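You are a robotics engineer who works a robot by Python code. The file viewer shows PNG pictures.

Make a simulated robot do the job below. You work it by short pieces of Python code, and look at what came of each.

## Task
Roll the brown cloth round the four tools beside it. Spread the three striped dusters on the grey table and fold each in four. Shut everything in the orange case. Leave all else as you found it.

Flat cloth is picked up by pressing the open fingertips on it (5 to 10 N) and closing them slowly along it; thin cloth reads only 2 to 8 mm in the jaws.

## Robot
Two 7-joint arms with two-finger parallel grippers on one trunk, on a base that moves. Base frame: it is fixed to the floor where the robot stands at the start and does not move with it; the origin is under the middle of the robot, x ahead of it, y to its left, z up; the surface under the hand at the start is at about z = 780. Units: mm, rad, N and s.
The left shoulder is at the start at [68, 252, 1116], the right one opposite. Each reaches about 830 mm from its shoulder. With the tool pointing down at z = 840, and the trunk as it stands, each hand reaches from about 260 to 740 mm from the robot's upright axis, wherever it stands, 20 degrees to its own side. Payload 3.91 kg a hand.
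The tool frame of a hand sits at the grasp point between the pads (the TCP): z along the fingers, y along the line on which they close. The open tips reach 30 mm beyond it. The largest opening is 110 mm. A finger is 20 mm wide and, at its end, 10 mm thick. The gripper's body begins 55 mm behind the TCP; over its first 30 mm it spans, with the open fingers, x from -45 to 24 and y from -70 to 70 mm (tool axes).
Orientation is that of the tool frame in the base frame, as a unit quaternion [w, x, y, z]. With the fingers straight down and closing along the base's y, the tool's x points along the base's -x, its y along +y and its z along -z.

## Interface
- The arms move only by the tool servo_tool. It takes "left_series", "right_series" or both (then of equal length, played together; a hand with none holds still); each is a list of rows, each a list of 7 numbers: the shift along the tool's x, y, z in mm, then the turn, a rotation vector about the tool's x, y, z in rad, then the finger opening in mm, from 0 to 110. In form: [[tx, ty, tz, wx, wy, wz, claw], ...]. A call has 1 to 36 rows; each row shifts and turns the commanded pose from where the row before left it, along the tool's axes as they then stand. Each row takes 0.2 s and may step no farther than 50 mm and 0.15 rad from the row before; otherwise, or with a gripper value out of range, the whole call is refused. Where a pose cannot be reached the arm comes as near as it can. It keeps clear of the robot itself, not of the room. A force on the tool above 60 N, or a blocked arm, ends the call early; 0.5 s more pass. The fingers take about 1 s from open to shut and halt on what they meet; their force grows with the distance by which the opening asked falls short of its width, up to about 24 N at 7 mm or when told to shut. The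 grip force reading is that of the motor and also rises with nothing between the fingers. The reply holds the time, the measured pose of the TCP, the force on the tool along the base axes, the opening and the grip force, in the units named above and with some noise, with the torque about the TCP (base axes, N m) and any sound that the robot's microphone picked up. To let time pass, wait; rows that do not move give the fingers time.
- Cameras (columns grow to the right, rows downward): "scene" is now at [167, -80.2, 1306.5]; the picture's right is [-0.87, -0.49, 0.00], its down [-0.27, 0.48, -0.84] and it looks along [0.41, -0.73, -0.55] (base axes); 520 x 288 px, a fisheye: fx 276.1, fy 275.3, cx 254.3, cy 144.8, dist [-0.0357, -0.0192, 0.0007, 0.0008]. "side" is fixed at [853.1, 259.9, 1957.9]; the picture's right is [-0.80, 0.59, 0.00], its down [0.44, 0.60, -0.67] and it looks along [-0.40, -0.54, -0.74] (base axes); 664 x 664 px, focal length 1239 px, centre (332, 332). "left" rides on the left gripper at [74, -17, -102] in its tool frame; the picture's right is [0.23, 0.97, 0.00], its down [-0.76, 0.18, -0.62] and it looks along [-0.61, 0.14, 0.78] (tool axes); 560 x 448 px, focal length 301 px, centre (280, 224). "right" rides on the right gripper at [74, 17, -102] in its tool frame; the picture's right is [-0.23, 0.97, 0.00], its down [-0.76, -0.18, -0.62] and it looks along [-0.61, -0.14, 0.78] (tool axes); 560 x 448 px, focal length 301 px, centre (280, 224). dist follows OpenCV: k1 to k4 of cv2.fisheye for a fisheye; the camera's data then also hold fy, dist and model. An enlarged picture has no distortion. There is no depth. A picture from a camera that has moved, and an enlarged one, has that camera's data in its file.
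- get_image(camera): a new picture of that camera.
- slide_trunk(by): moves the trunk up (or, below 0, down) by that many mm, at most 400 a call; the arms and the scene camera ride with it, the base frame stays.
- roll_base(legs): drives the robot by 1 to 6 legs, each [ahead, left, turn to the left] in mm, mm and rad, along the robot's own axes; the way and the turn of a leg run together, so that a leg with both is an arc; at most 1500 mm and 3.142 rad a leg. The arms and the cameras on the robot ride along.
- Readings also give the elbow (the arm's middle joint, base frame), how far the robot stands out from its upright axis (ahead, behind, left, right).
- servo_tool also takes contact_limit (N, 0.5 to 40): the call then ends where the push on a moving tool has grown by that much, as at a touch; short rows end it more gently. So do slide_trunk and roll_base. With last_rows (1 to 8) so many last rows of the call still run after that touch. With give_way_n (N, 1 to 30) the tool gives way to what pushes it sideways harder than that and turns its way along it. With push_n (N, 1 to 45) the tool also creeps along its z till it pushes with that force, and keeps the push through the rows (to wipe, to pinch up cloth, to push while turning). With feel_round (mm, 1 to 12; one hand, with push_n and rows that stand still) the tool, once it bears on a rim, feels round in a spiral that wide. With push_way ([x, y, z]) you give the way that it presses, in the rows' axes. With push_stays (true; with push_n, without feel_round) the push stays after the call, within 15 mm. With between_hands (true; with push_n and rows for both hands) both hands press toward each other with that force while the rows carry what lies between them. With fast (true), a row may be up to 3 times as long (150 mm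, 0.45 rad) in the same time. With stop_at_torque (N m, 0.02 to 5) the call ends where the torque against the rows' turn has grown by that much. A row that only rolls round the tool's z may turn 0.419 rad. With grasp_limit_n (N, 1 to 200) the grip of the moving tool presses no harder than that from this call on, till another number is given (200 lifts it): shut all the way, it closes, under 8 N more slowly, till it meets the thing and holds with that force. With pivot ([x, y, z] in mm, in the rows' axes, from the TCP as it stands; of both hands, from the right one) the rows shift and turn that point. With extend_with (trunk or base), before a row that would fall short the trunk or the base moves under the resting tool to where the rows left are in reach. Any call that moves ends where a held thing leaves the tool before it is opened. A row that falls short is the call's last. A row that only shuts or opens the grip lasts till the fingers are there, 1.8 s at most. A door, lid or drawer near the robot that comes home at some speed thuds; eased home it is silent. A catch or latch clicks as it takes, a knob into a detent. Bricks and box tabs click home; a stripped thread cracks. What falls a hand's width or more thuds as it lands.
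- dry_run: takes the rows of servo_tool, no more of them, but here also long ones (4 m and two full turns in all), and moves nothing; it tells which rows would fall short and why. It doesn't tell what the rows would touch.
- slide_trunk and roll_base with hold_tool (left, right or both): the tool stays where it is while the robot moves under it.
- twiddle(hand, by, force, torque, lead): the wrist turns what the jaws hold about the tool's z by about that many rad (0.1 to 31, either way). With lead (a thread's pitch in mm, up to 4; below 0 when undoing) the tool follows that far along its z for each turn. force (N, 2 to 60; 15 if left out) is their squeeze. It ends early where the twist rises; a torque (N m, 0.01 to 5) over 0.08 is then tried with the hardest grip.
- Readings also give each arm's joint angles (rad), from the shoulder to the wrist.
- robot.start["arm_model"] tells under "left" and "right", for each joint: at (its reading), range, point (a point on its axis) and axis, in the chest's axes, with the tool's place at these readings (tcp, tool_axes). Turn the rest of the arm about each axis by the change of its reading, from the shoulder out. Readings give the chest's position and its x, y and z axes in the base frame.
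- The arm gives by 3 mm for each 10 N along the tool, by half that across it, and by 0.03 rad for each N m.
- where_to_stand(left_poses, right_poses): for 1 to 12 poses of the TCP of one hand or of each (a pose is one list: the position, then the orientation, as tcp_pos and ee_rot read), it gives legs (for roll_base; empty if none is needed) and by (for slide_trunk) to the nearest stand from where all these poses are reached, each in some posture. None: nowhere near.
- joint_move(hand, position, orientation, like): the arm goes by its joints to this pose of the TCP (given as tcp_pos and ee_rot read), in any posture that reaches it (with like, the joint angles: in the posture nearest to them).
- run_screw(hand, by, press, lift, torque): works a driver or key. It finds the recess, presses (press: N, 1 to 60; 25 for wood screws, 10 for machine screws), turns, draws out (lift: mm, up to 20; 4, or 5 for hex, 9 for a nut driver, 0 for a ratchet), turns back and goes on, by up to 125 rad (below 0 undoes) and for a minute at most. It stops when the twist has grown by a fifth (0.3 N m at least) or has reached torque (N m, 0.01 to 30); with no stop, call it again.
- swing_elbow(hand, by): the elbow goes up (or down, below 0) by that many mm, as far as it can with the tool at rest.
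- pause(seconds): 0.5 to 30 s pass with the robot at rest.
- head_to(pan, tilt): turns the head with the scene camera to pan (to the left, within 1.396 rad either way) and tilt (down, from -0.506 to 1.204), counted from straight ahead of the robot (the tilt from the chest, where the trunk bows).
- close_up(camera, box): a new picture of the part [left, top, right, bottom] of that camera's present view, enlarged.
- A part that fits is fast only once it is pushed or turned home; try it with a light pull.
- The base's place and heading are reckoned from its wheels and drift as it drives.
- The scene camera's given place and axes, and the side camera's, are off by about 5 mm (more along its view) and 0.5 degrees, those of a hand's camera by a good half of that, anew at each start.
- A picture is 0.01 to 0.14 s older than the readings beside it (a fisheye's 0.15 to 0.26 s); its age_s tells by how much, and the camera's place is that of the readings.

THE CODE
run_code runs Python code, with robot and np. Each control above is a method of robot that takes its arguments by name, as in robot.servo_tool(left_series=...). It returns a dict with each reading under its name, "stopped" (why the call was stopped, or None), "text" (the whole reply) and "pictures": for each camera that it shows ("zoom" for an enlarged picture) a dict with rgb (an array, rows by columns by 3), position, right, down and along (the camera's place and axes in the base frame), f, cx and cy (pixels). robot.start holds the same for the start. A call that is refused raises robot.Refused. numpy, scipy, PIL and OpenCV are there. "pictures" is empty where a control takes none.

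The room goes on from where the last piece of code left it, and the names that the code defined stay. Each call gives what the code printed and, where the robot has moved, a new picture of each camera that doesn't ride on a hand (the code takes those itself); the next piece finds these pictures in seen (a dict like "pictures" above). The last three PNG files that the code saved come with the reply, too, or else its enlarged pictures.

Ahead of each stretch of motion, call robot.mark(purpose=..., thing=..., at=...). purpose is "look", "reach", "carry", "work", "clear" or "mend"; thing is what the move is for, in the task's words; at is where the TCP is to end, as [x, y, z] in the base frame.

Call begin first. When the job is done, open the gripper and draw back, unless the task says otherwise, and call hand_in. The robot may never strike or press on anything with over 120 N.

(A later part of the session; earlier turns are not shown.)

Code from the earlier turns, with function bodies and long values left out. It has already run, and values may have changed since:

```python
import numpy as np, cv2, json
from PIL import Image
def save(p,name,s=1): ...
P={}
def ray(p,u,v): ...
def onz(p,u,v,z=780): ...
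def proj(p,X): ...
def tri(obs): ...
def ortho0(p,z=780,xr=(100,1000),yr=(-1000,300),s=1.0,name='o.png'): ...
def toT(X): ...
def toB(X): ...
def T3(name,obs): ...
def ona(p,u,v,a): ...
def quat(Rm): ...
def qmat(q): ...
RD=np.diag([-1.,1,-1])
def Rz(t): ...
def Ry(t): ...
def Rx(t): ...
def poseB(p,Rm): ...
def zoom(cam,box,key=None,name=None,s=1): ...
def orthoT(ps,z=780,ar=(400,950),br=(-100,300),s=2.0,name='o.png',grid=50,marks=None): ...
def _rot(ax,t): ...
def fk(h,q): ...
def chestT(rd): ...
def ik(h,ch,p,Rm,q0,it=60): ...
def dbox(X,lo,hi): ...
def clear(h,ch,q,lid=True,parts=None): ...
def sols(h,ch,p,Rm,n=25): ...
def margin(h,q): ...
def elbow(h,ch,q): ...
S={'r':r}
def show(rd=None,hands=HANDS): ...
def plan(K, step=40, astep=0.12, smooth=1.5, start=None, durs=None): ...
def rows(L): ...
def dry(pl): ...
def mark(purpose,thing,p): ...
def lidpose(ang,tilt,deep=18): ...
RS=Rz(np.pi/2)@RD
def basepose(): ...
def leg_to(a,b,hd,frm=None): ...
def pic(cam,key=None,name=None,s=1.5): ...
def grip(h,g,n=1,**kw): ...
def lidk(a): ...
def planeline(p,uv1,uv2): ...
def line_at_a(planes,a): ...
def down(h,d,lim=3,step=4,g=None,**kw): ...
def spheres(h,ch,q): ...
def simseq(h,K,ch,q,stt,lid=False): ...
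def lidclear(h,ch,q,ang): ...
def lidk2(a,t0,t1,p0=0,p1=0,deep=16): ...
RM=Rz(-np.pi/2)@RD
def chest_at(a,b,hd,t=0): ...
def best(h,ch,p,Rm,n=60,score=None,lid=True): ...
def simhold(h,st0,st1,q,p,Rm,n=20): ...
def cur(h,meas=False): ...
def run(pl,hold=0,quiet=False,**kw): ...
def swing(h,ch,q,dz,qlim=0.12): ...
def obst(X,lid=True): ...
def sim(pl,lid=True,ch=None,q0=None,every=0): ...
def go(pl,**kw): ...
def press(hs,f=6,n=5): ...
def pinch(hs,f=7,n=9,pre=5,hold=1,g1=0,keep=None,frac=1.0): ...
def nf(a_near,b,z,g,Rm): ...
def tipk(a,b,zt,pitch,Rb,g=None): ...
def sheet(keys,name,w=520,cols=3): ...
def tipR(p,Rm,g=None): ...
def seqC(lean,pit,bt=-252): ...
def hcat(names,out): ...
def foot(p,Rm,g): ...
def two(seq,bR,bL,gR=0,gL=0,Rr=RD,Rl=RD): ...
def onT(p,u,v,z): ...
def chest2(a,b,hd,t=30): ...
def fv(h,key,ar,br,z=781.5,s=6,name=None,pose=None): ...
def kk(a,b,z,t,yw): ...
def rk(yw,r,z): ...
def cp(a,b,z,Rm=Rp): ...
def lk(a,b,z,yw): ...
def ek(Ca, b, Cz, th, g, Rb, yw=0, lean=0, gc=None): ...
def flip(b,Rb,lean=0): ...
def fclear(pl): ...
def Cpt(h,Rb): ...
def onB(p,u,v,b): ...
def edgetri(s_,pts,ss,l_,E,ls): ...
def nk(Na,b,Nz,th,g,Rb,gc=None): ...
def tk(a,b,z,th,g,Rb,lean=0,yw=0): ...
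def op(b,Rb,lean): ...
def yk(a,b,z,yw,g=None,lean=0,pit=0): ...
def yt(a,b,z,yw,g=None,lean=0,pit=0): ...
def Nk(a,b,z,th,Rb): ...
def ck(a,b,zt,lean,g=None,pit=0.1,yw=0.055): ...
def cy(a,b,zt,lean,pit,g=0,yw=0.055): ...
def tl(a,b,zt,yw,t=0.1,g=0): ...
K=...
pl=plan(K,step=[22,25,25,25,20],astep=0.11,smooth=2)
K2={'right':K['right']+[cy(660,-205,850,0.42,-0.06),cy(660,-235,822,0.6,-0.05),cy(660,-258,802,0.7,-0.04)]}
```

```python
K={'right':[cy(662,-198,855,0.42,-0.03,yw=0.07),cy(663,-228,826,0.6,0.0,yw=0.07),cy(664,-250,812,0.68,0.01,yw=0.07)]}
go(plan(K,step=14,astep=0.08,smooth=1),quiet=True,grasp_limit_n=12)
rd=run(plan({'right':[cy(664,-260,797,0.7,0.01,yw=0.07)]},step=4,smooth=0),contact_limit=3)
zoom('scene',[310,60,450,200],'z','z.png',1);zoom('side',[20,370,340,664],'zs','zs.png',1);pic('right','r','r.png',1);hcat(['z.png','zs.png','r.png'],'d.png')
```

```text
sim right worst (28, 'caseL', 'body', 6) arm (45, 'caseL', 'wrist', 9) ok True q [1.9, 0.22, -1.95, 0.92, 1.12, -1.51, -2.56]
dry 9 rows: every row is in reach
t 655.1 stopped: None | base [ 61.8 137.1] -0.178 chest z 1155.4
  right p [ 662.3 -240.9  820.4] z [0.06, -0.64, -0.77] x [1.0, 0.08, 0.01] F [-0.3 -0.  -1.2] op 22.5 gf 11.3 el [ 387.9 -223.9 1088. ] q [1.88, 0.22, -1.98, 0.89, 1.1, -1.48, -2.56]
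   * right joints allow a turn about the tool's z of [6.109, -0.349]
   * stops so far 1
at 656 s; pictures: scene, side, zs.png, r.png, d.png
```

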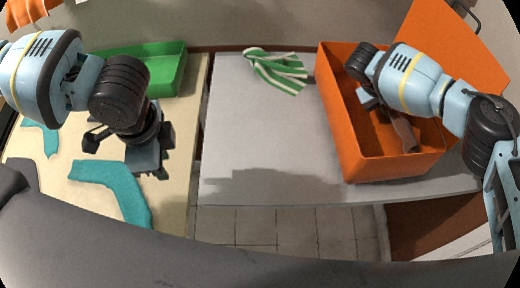

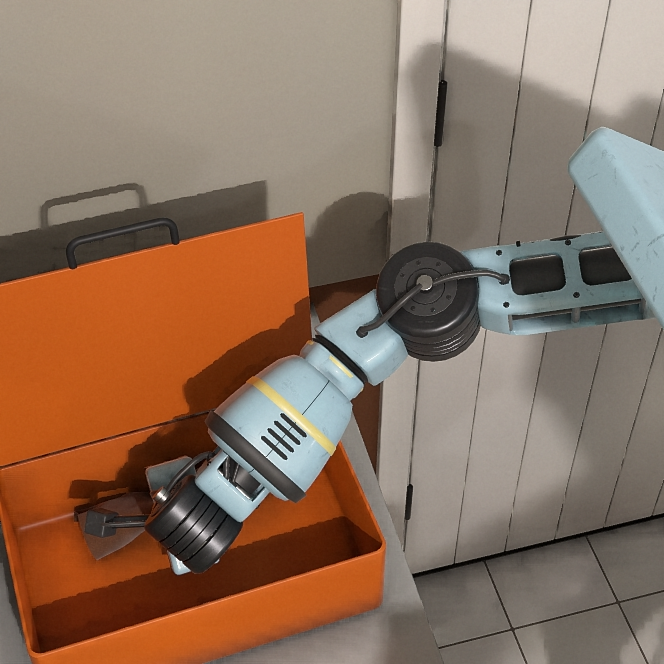

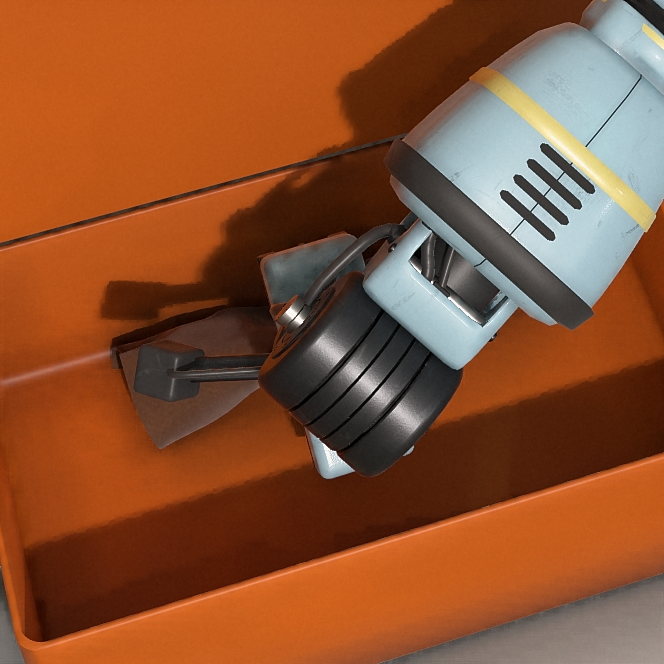

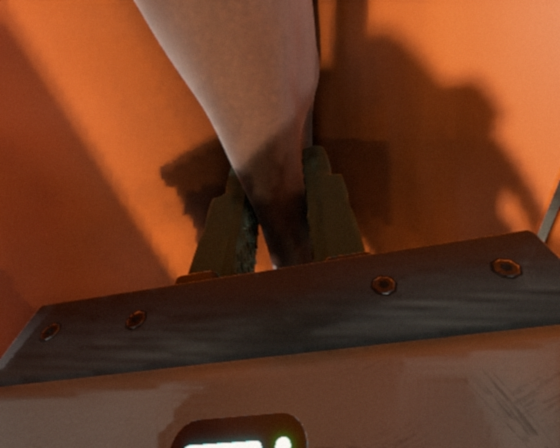

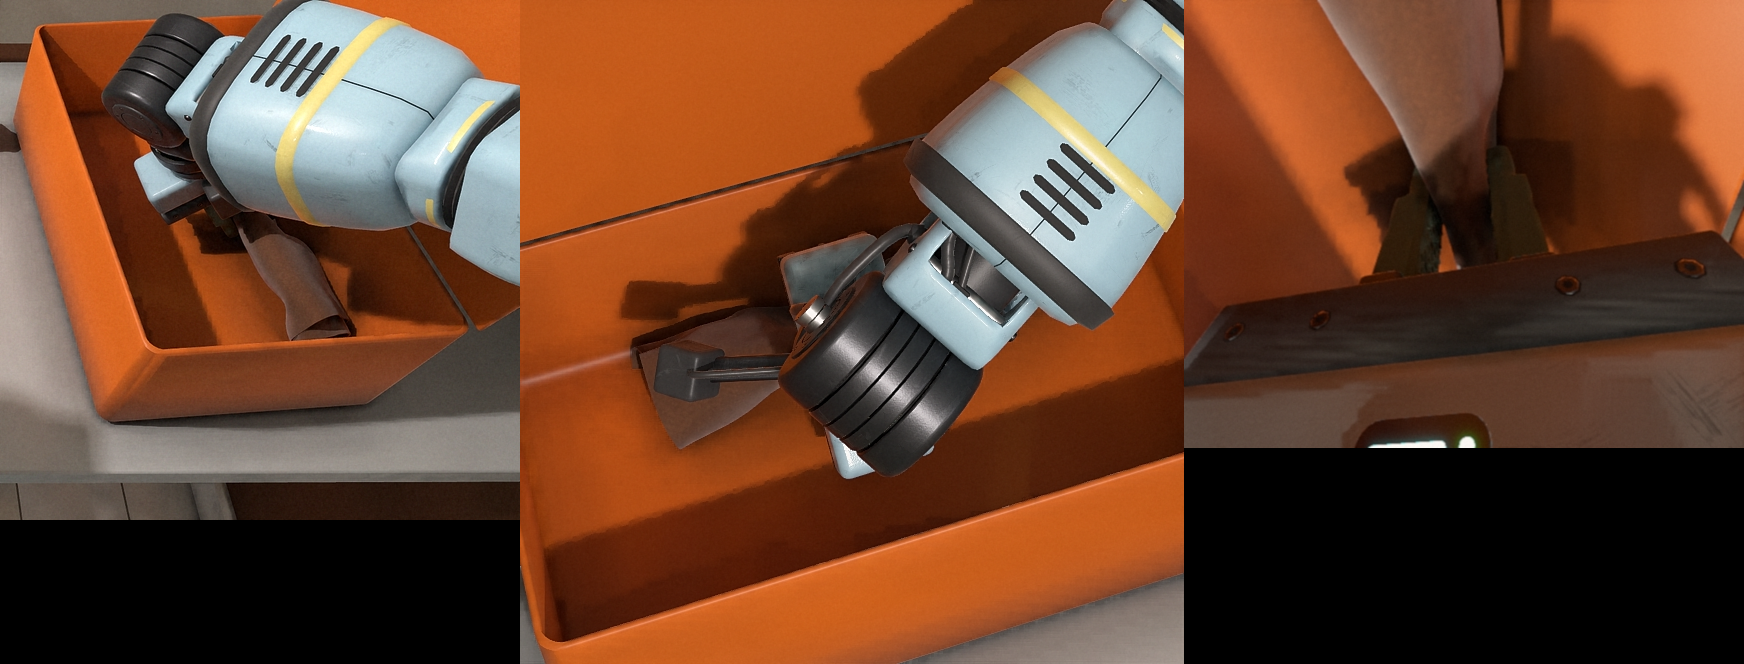

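```python
K={'right':[cy(664,-265,801,0.7,0.01,35,yw=0.07),cy(663,-248,808,0.7,0.01,36,yw=0.07),cy(662,-222,830,0.62,0.01,36,yw=0.07),cy(658,-190,880,0.4,0.0,36,yw=0.07),cy(640,-150,965,0.2,0.05,36,yw=-0.25)]}
pl=plan(K,step=[10,8,12,25,35],durs=[2.5,0,0,0,0],smooth=1)
mark('clear','rolled brown cloth',K['right'][-1][0])
go(pl,grasp_limit_n=200)
zoom('scene',[350,70,450,170],'z','z.png',1);zoom('side',[60,410,340,600],'zs','zs.png',1);pic('right','r','r.png',1);hcat(['z.png','zs.png','r.png'],'d.png')
```

```text
sim right worst (23, 'caseL', 'body', 8) arm (33, 'caseL', 'wrist', 0) ok True q [2.12, 0.35, -1.63, 1.18, 1.5, -1.7, -2.27]
dry 15 rows: every row is in reach
t 659.4 stopped: None | base [ 61.8 137.1] -0.178 chest z 1156.8
  right p [ 639.9 -143.9  994.9] z [-0.0, -0.2, -0.98] x [0.97, -0.24, 0.05] F [-0.4 -0.3 -0.4] op 35.4 gf 0.0 el [ 376.  -263.9 1177.9] q [2.12, 0.35, -1.65, 1.18, 1.51, -1.7, -2.27]
   * right joints allow a turn about the tool's z of [5.236, -0.698]
   * stops so far 1
at 659 s; pictures: scene, side, zs.png, r.png, d.png
```

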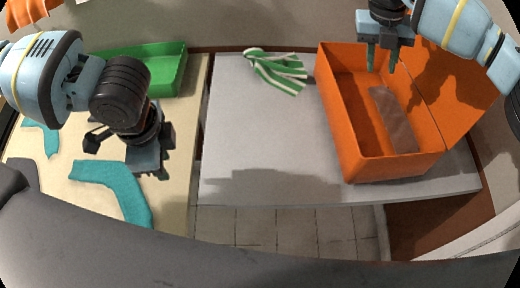

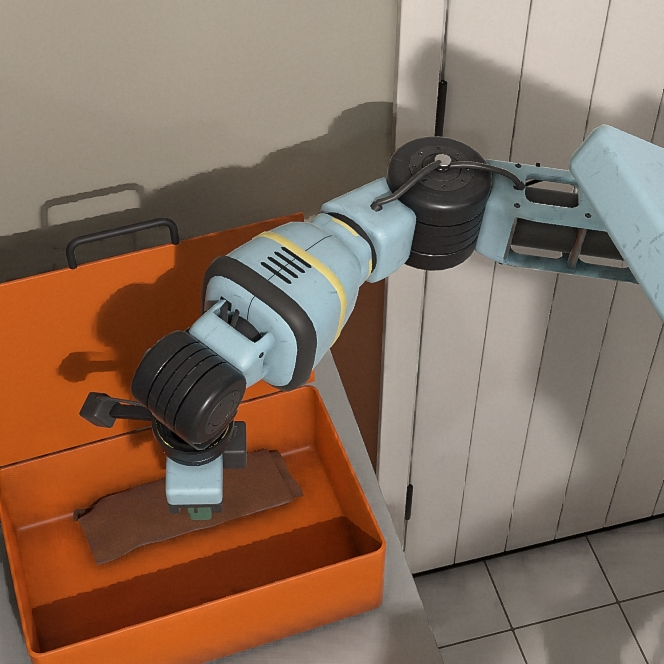

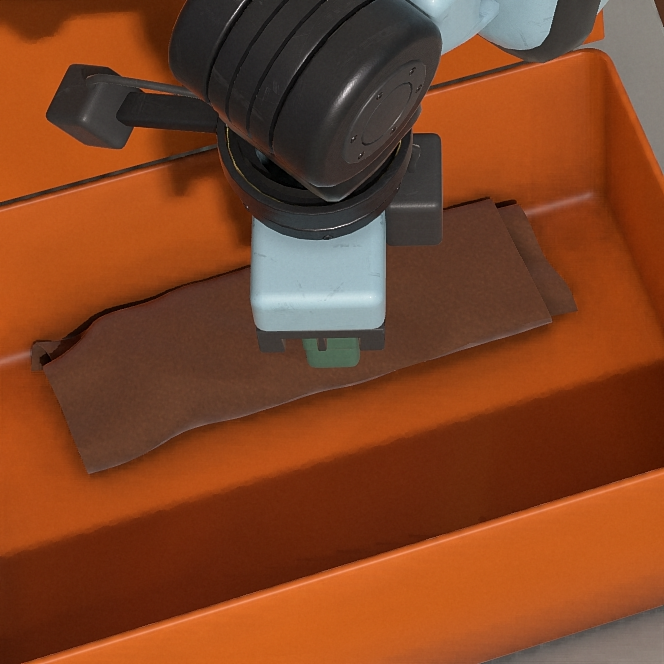

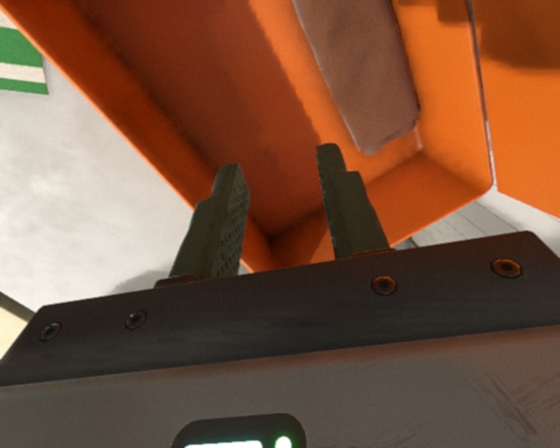

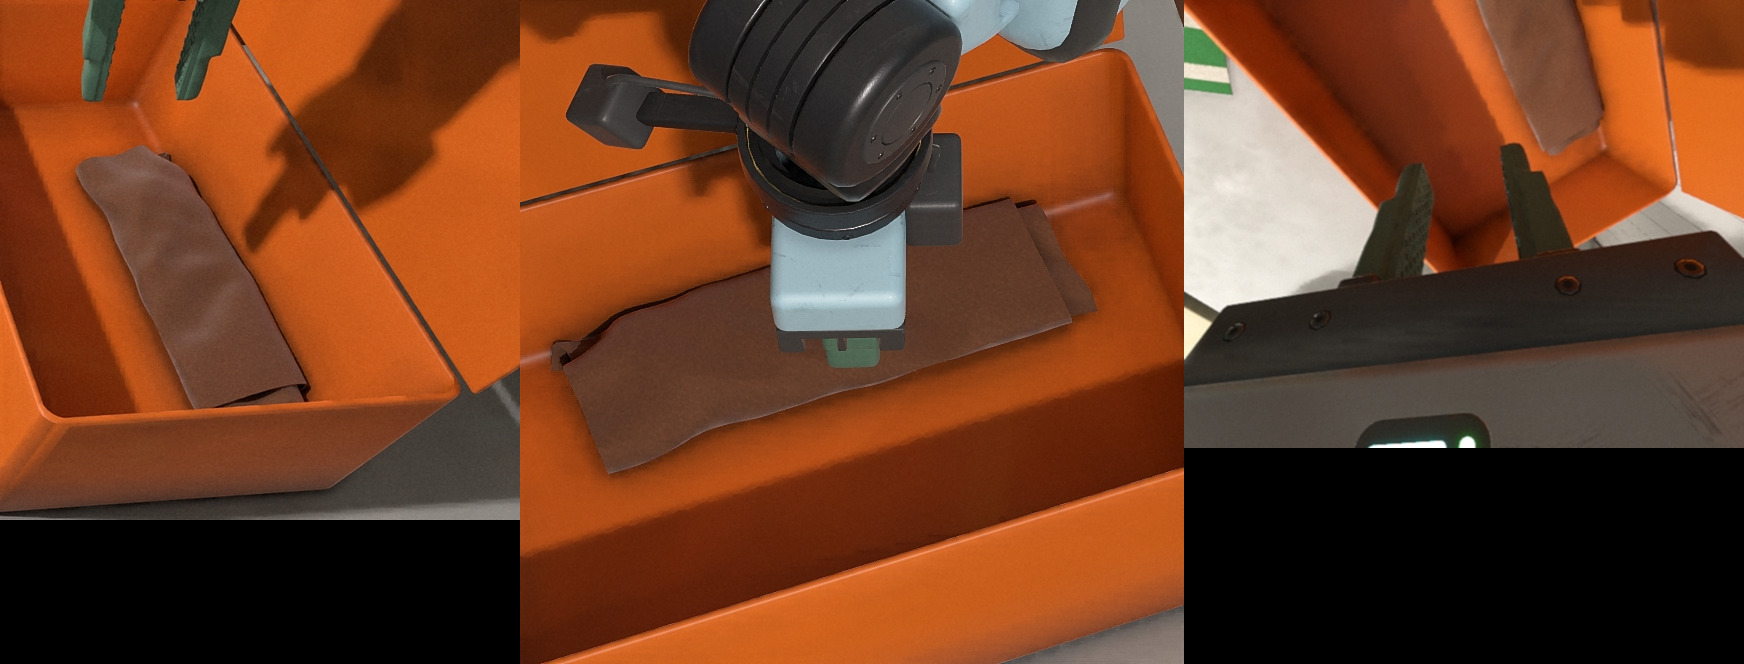

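```python
orthoT(P['zs'],z=795,ar=(490,800),br=(-330,-170),s=2.4,name='a.png',grid=20)
orthoT(P['z'],z=795,ar=(490,800),br=(-330,-170),s=2.4,name='b.png',grid=20);hcat(['a.png','b.png'],'c.png')
zoom('scene',[385,130,425,165],'z2','a.png',1);zoom('right',[320,70,440,170],'rz','b.png',1);zoom('side',[60,490,140,570],'zs2','e.png',0.8);hcat(['a.png','b.png','e.png'],'d.png')
Image.open('c.png').save('c.png');Image.open('d.png').save('d.png')
```

```text
at 659 s; pictures: e.png, c.png, d.png
```

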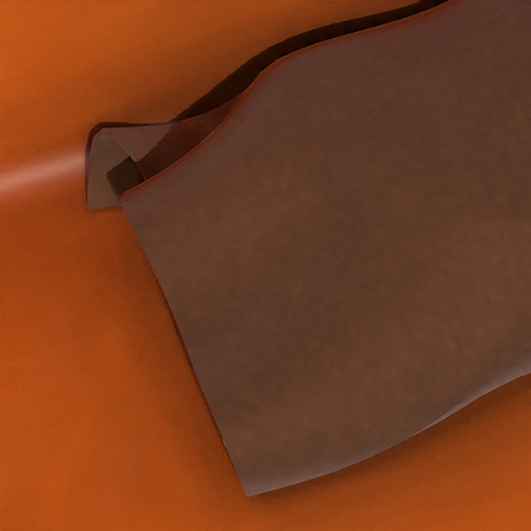

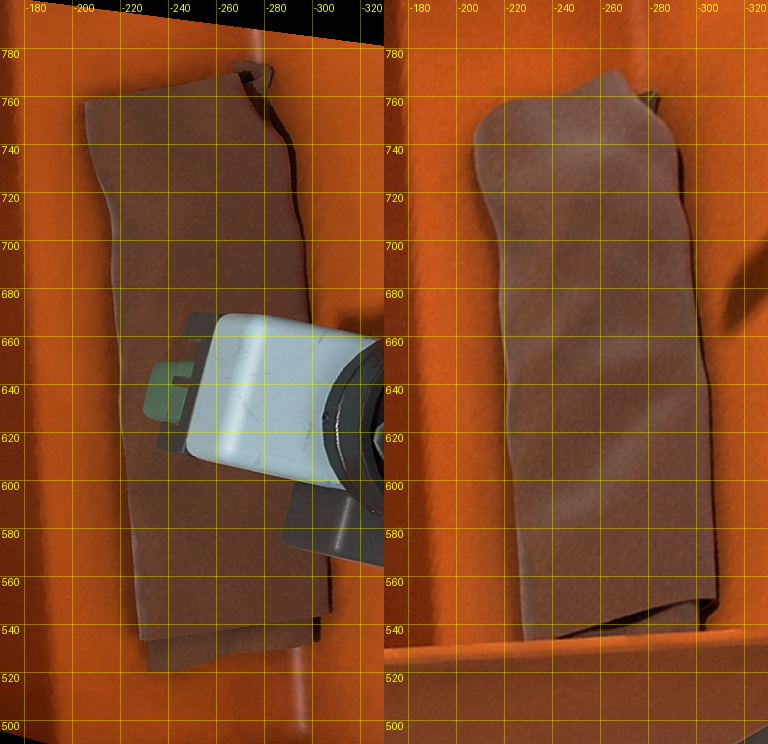

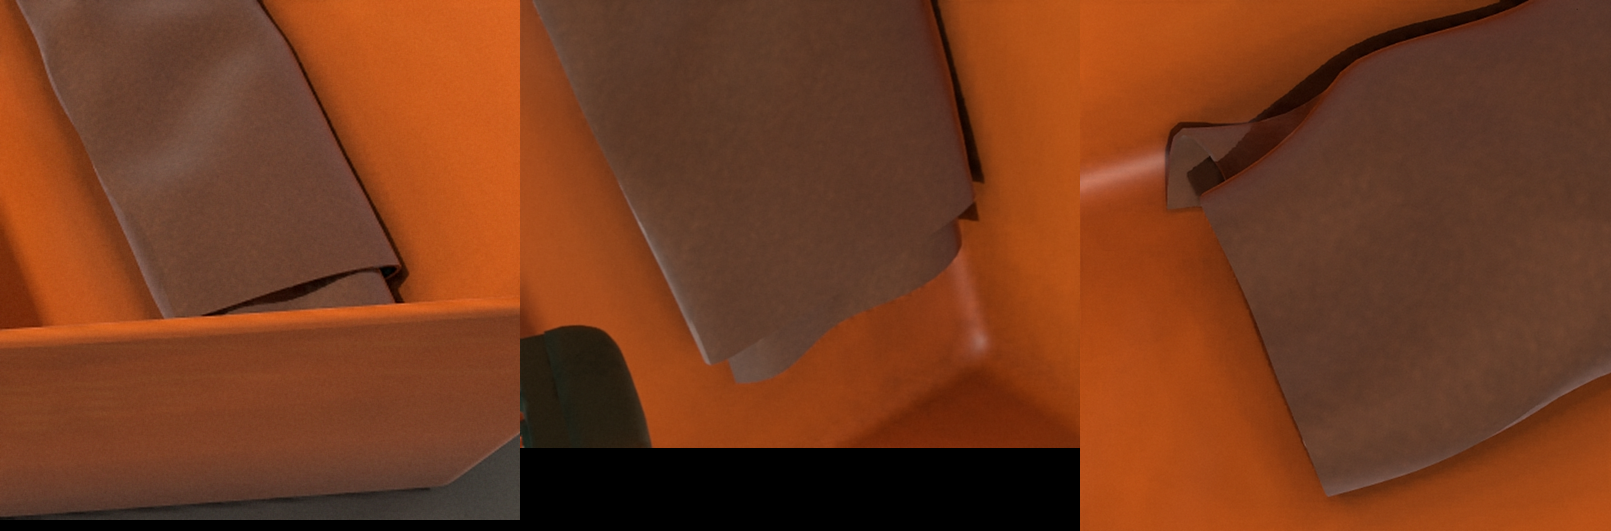

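```python
zoom('scene',[232,35,318,105],'g','z.png',1.6)
orthoT(P['g'],z=783,ar=(690,930),br=(-70,170),s=4,name='o.png',grid=20)
for k in ['c1.png','k0.png','k1.png','o3.png','r2.png','zd.png','l0.png']: print(k,Image.open(k).size)
print(list(P.keys()))
print(S['r']['trunk travel left (down, up)'],S['r']['stands out'],S['r']['chest axes'])
```

```text
c1.png (855, 675)
k0.png (520, 1040)
k1.png (520, 1040)
o3.png (1300, 900)
r2.png (840, 672)
zd.png (796, 796)
l0.png (840, 672)
['s1', 'L0', 'R0', 's0', 'side0', 'Rz0', 'sz1', 'sz2', 's2', 'fl', 'sdz', 'lb', 'rb', 'sdh', 'sh', 'sc', 'sdc', 's3', 'R1', 'sh3', 'R2', 'R3', 'R4', 'R5', 'sdt', 'sct', 'Rz5', 'R6', 'R7', 'R8', 'R9', 'R10', 'R11', 'R12', 'R13', 'R14', 'R15', 'R16', 'R17', 'R18', 'R19', 'R20', 'R21', 'R22', 'R23', 'R24', 'R25', 'R26', 'L1', 's4', 'R27', 'R28', 'R29', 'sc5', 'R30', 'L2', 'sd_b', 'R31', 'L3', 'R32', 'L4', 'R33', 'R34', 'L5', 'R35', 'L6', 'sc6', 'L7', 'L8', 'R36', 'L9', 'sc7', 'R37', 'L10', 'sc8', 'R38', 'L11', 'sc9', 'R39', 'L12', 'R40', 'L13', 'sc10', 'R41', 'L14', 'sc11', 'R42', 'L15', 'sc12', 'sc13', 'sc14', 'R43', 'L16', 'R44', 'L17', 'R45', 'R46', 'L18', 'R47', 'L19', 'R48', 'L20', 'sc15', 'side', 'sz', 'r', 'rz', 'l', 'R49', 'sc16', 'R50', 'sc17', 'R51', 'sc18', 'L21', 'sc19', 'R52', 'R53', 'sc20', 'L22', 'sd_c', 'sc_c', 'R54', 'sc21', 'R55', 'sd_r', 'sd_r2', 'sc22', 'R56', 'sd_r3', 'R57', 'sd_r4', 'sc23', 'R58', 'sd_r5', 'sc24', 'sd_r6', 'sc25', 'R59', 'R60', 'sc26', 'R61', 'R62', 'sd_r7', 'sc27', 'R63', 'sd_r8', 'R64', 'R65', 'R66', 'sc28', 'sd_r9', 'sd_r10', 'sc29', 'sd_r11', 'sc30', 'R67', 'sc31', 'R68', 'sc32', 'sc33', 'R69', 'L23', 'R70', 'L24', 'R71', 'L25', 'R72', 'L26', 'sc34', 'R73', 'L27', 'sc35', 'R74', 'L28', 'sc36', 'R75', 'L29', 'L30', 'R76', 'R77', 'sc37', 'L31', 'sc38', 'L32',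 'R78', 'sc39', 'sc40', 'R79', 'R80', 'sc41', 'R81', 'R82', 'L33', 'sc42', 'R83', 'L34', 'sc43', 'sc44', 'R84', 'L35', 'R85', 'L36', 'sc45', 'R86', 'L37', 'sc46', 'R87', 'L38', 'sc47', 'R88', 'L39', 'R89', 'L40', 'R90', 'L41', 'R91', 'L42', 'sc48', 'R92', 'L43', 'sc49', 'R93', 'sc50', 'R94', 'R95', 'R96', 'sc51', 'sc52', 'R97', 'z1', 's', 'd', 'zs', 'zr', 'zl', 'zs2', 'zd', 'l0', 'z', 'sd', 'lz', 'lz2', 'zl2', 'z2', 'g']
[-410.0, 104.0] [720.0, 290.0, 560.0, 410.0] [[0.7709, -0.4665, -0.4337], [0.5178, 0.8555, 0.0], [0.371, -0.2245, 0.9011]]
at 659 s; pictures: z.png, o.png
```

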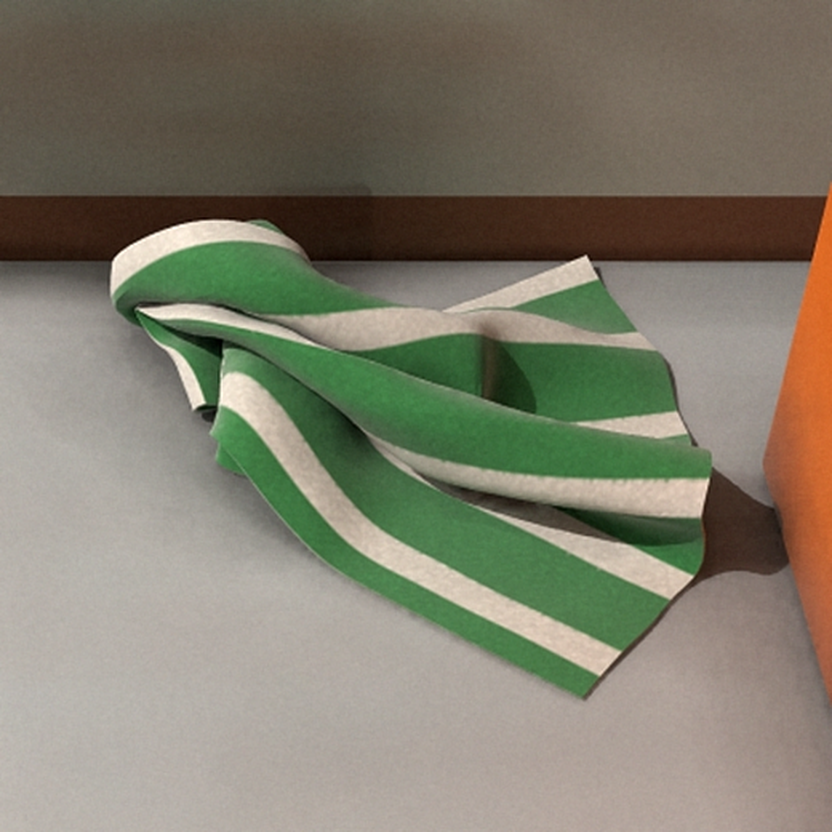

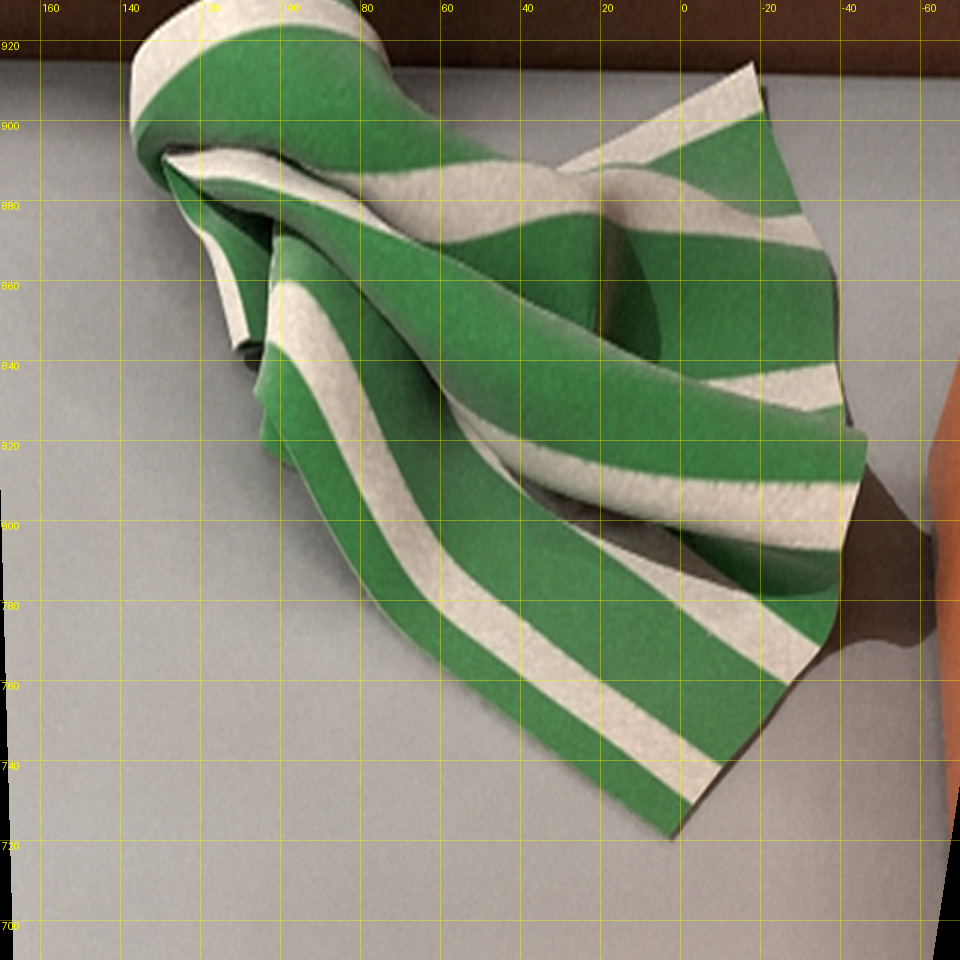

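```python
def pk(a,b,zt,yw,lean=0,g=None,pit=0,Rb=None):
    # yw: turn from the plain RM / RS pose; lean>0: body toward the turned +b; pit>0: body toward the turned -a
    return tipR((a,b,zt),Rz(yw)@Ry(-pit)@Rx(-lean)@Rb,g)
for ln in (0.25,0.3,0.35):
    K={'left':[pk(600,170,880,0.5,0.15,32,Rb=RM),pk(748,18,830,0.93,ln,32,Rb=RM),pk(751,16,782.5,0.93,ln,32,Rb=RM)]}
    pl=plan(K);sim(pl);dry(pl)
K={'right':[yk(590,-110,1000,2.2,32),yk(520,-50,960,1.6,32,lean=0.1)]}
sim(plan(K),every=3)
```

```text
sim left worst (30, 'caseL', 'body', 12) arm (104, 'caseL', 'wrist', 13) ok False q [1.81, -0.22, -1.9, 0.29, 1.77, -1.04, 0.06]
dry 13 rows: left hand would fall short: row 12, 13 (row 12: the arm is stretched; short by 4.0 mm and 0.0 rad; the last pose is in reach with the trunk moved by -50.0 mm; with extend_with the robot looks for a place from which the rows are in reach)
 sim left worst (31, 'caseL', 'body', 12) arm (103, 'caseL', 'wrist', 13) ok True q [1.82, -0.18, -1.9, 0.37, 1.74, -0.98, 0.11]
dry 13 rows: every row is in reach
 sim left worst (34, 'caseL', 'body', 13) arm (106, 'caseL', 'wrist', 13) ok True q [1.85, -0.09, -1.93, 0.57, 1.68, -0.9, 0.24]
dry 13 rows: every row is in reach
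    right 0 True [ 639.9 -143.9  994.9] el [ 376.  -264.  1178.1] [2.12, 0.35, -1.65, 1.17, 1.51, -1.69, -2.27] (76, 'lid', 'elbow')
    right 3 True [ 622.  -131.7  996.7] el [ 369.1 -278.1 1175.4] [2.11, 0.4, -1.61, 1.27, 1.56, -1.69, -1.97] (74, 'lid', 'elbow')
    right 6 True [ 598.  -115.4  999.2] el [ 357.2 -299.2 1170.7] [2.09, 0.47, -1.56, 1.41, 1.61, -1.65, -1.55] (74, 'lid', 'fore')
    right 9 True [563.1 -87.  984.7] el [ 352.7 -306.7 1165.5] [2.08, 0.5, -1.57, 1.6, 1.59, -1.62, -1.05] (75, 'lid', 'elbow')
    right 12 True [524.6 -53.9 962.6] el [ 359.2 -297.  1159.5] [2.06, 0.46, -1.61, 1.75, 1.56, -1.63, -0.54] (70, 'lid', 'elbow')
    right 13 True [520. -50. 960.] el [ 360.4 -295.2 1158.6] [2.06, 0.46, -1.62, 1.76, 1.56, -1.63, -0.48] (70, 'lid', 'elbow')
 sim right worst (70, 'lid', 'elbow', 12) arm (70, 'lid', 'elbow', 12) ok True q [2.06, 0.46, -1.62, 1.76, 1.56, -1.63, -0.48]
at 659 s; pictures: scene, side
```

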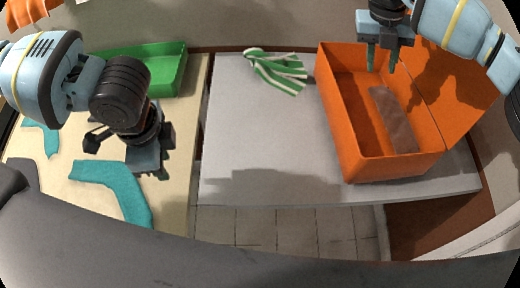

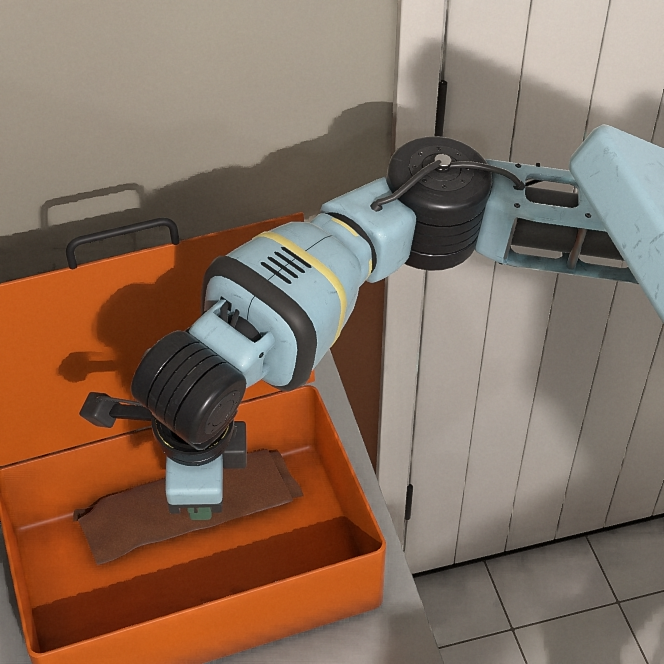

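```python
K={'left':[pk(600,170,880,0.5,0.15,32,Rb=RM),pk(745,20,835,0.93,0.33,32,Rb=RM),pk(751,16,805,0.93,0.33,32,Rb=RM)],
   'right':[yk(580,-110,1000,2.2,32),yk(520,-65,970,1.65,32,lean=0.1),yk(515,-60,962,1.57,32,lean=0.1)]}
pl=plan(K,step=[40,40,15],astep=0.135,smooth=1.5)
mark('reach','green duster, first corner',K['left'][-1][0])
go(pl)
pic('left','l','l.png',1);fv('left','l',(700,810),(-50,70),z=781,s=5,name='a.png',pose=pk(751,16,782.5,0.93,0.33,32,Rb=RM));hcat(['l.png','a.png'],'c.png')
```

```text
sim left worst (34, 'caseL', 'body', 15) arm (120, 'caseL', 'wrist', 15) ok True q [1.89, -0.08, -1.92, 0.6, 1.7, -0.95, 0.25]
 sim right worst (73, 'lid', 'elbow', 14) arm (73, 'lid', 'elbow', 14) ok True q [2.06, 0.49, -1.61, 1.79, 1.56, -1.63, -0.45]
dry 15 rows: every row is in reach
t 662.7 stopped: None | base [ 61.8 137.1] -0.178 chest z 1155.0
  left p [743.9  21.9 833.6] z [0.26, -0.19, -0.95] x [-0.76, 0.57, -0.32] F [-0.1  0.7  0.2] op 31.1 gf 0.0 el [ 476.9  262.4 1094.2] q [1.89, -0.08, -1.89, 0.6, 1.67, -0.97, 0.25]
  right p [514.3 -60.7 960.9] z [0.0, -0.1, -0.99] x [-0.0, -0.99, 0.1] F [-0.3 -0.3 -0.6] op 32.4 gf 0.0 el [ 354.3 -305.  1158.1] q [2.06, 0.49, -1.61, 1.8, 1.56, -1.63, -0.45]
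   * left joints allow a turn about the tool's z of [3.142, -2.793]
   * right joints allow a turn about the tool's z of [3.316, -2.443]
   * stops so far 1
at 663 s; pictures: scene, side, l.png, a.png, c.png
```

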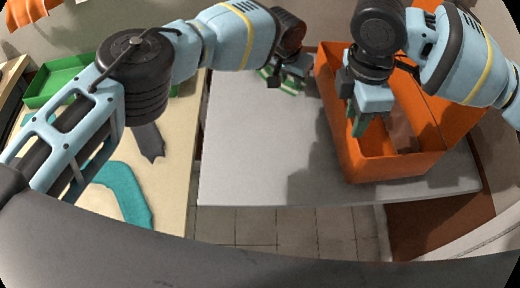

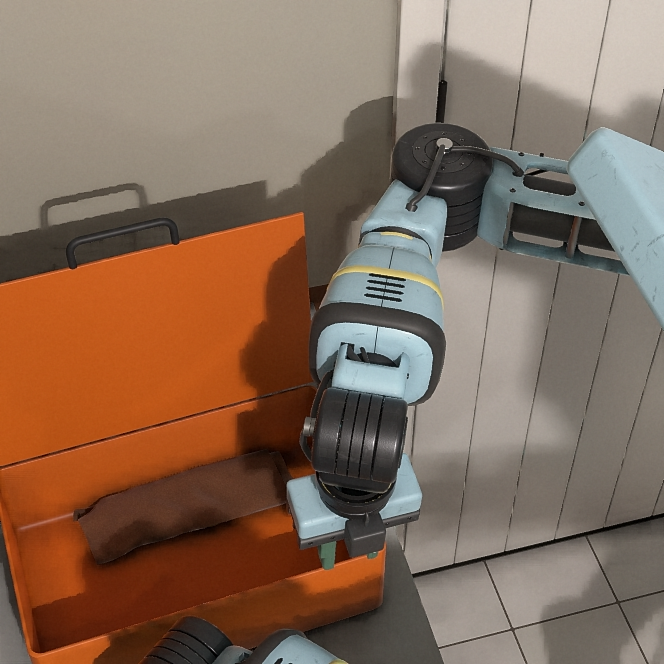

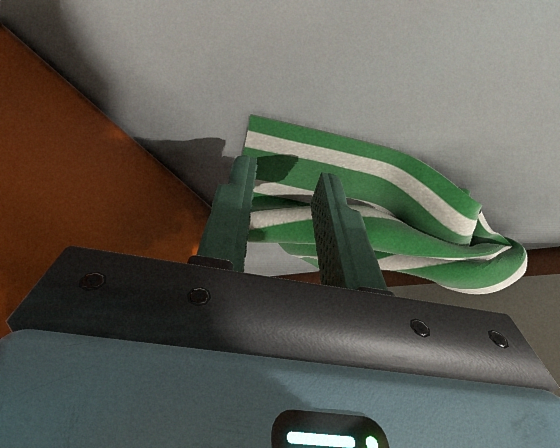

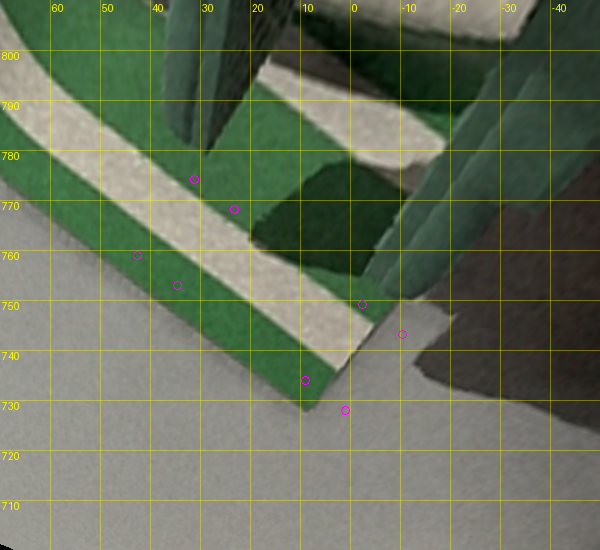

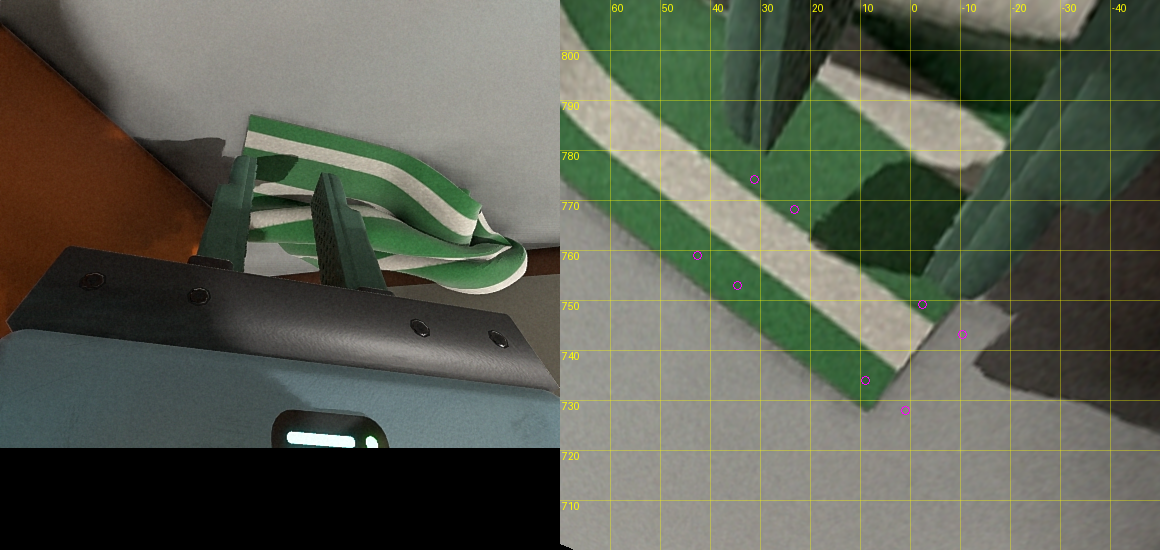

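```python
run(plan({'left':[pk(755,19,786,0.93,0.33,32,Rb=RM)]},step=8,smooth=0.3),quiet=True)
pinch(['left'],f=6,n=7,pre=3)
zoom('left',[180,90,380,250],'lz','a.png',1)
```

```text
t 666.5 stopped: None | base [ 61.8 137.1] -0.178 chest z 1155.0
  left p [749.2  22.6 809. ] z [0.27, -0.19, -0.94] x [-0.75, 0.57, -0.33] F [0.5 0.7 6.9] op 2.3 gf 24.3 el [ 463.3  239.1 1071. ] q [1.82, -0.16, -1.85, 0.41, 1.67, -0.95, 0.13]
   * left_mean force [0.54, 0.72, 4.6]
   * right_mean force [-0.48, -0.12, -0.58]
   * left joints allow a turn about the tool's z of [3.142, -2.793]
   * stops so far 1
at 667 s; pictures: scene, side, a.png
```

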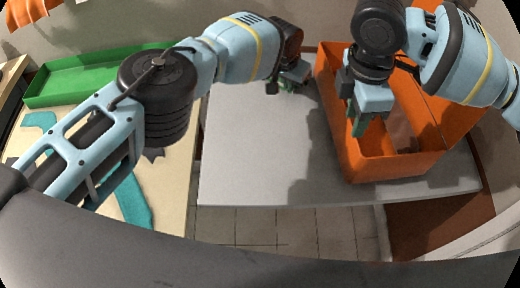

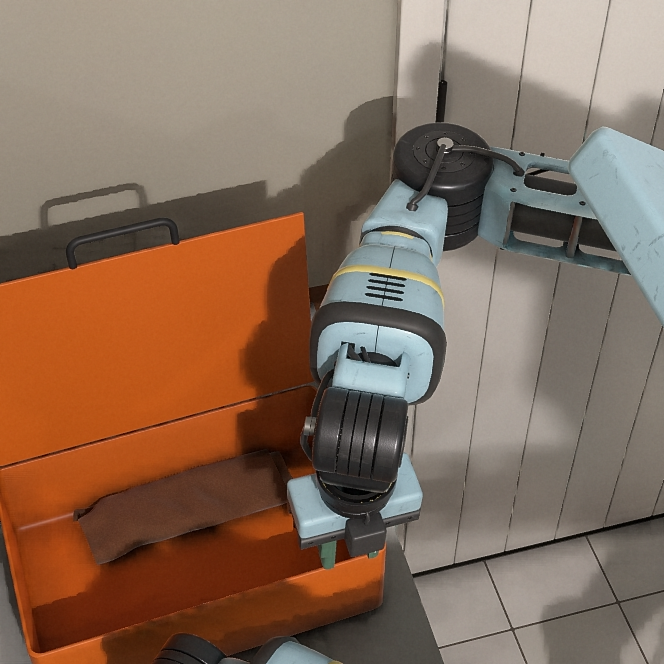

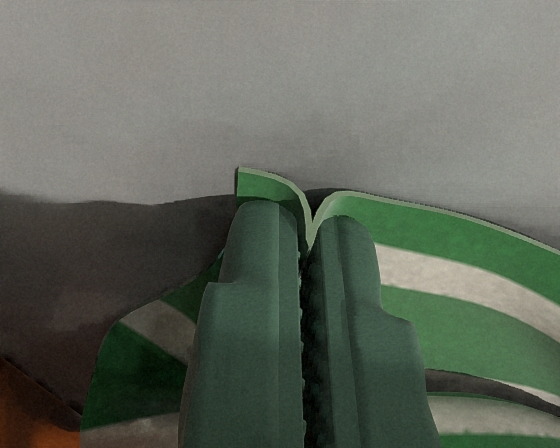

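```python
K={'left':[pk(745,25,797,0.93,0.33,0,Rb=RM),pk(620,105,805,0.9,0.2,0,Rb=RM),pk(480,195,803,0.85,0.1,0,Rb=RM)]}
pl=plan(K,step=[10,28,28],smooth=1.5)
mark('work','green duster (spread)',K['left'][-1][0])
go(pl)
zoom('scene',[195,45,335,185],'z','z.png',1.3)
orthoT(P['z'],z=783,ar=(430,930),br=(-80,240),s=2,name='o.png',grid=20);hcat(['z.png','o.png'],'c.png')
```

```text
sim left worst (33, 'caseL', 'body', 0) arm (103, 'caseL', 'wrist', 0) ok True q [2.16, 0.58, -2.15, 2.13, 1.29, -1.04, 1.08]
dry 15 rows: every row is in reach
t 670.0 stopped: None | base [ 61.8 137.1] -0.178 chest z 1152.7
  left p [476.5 197.2 833.3] z [0.07, -0.07, -1.0] x [-0.75, 0.65, -0.1] F [ 0.   0.2 -0.3] op 2.3 gf 23.6 el [ 482.3  481.7 1168. ] q [2.16, 0.58, -2.14, 2.14, 1.3, -1.04, 1.08]
   * left joints allow a turn about the tool's z of [4.189, -2.094]
   * stops so far 1
at 670 s; pictures: scene, side, z.png, o.png, c.png
```

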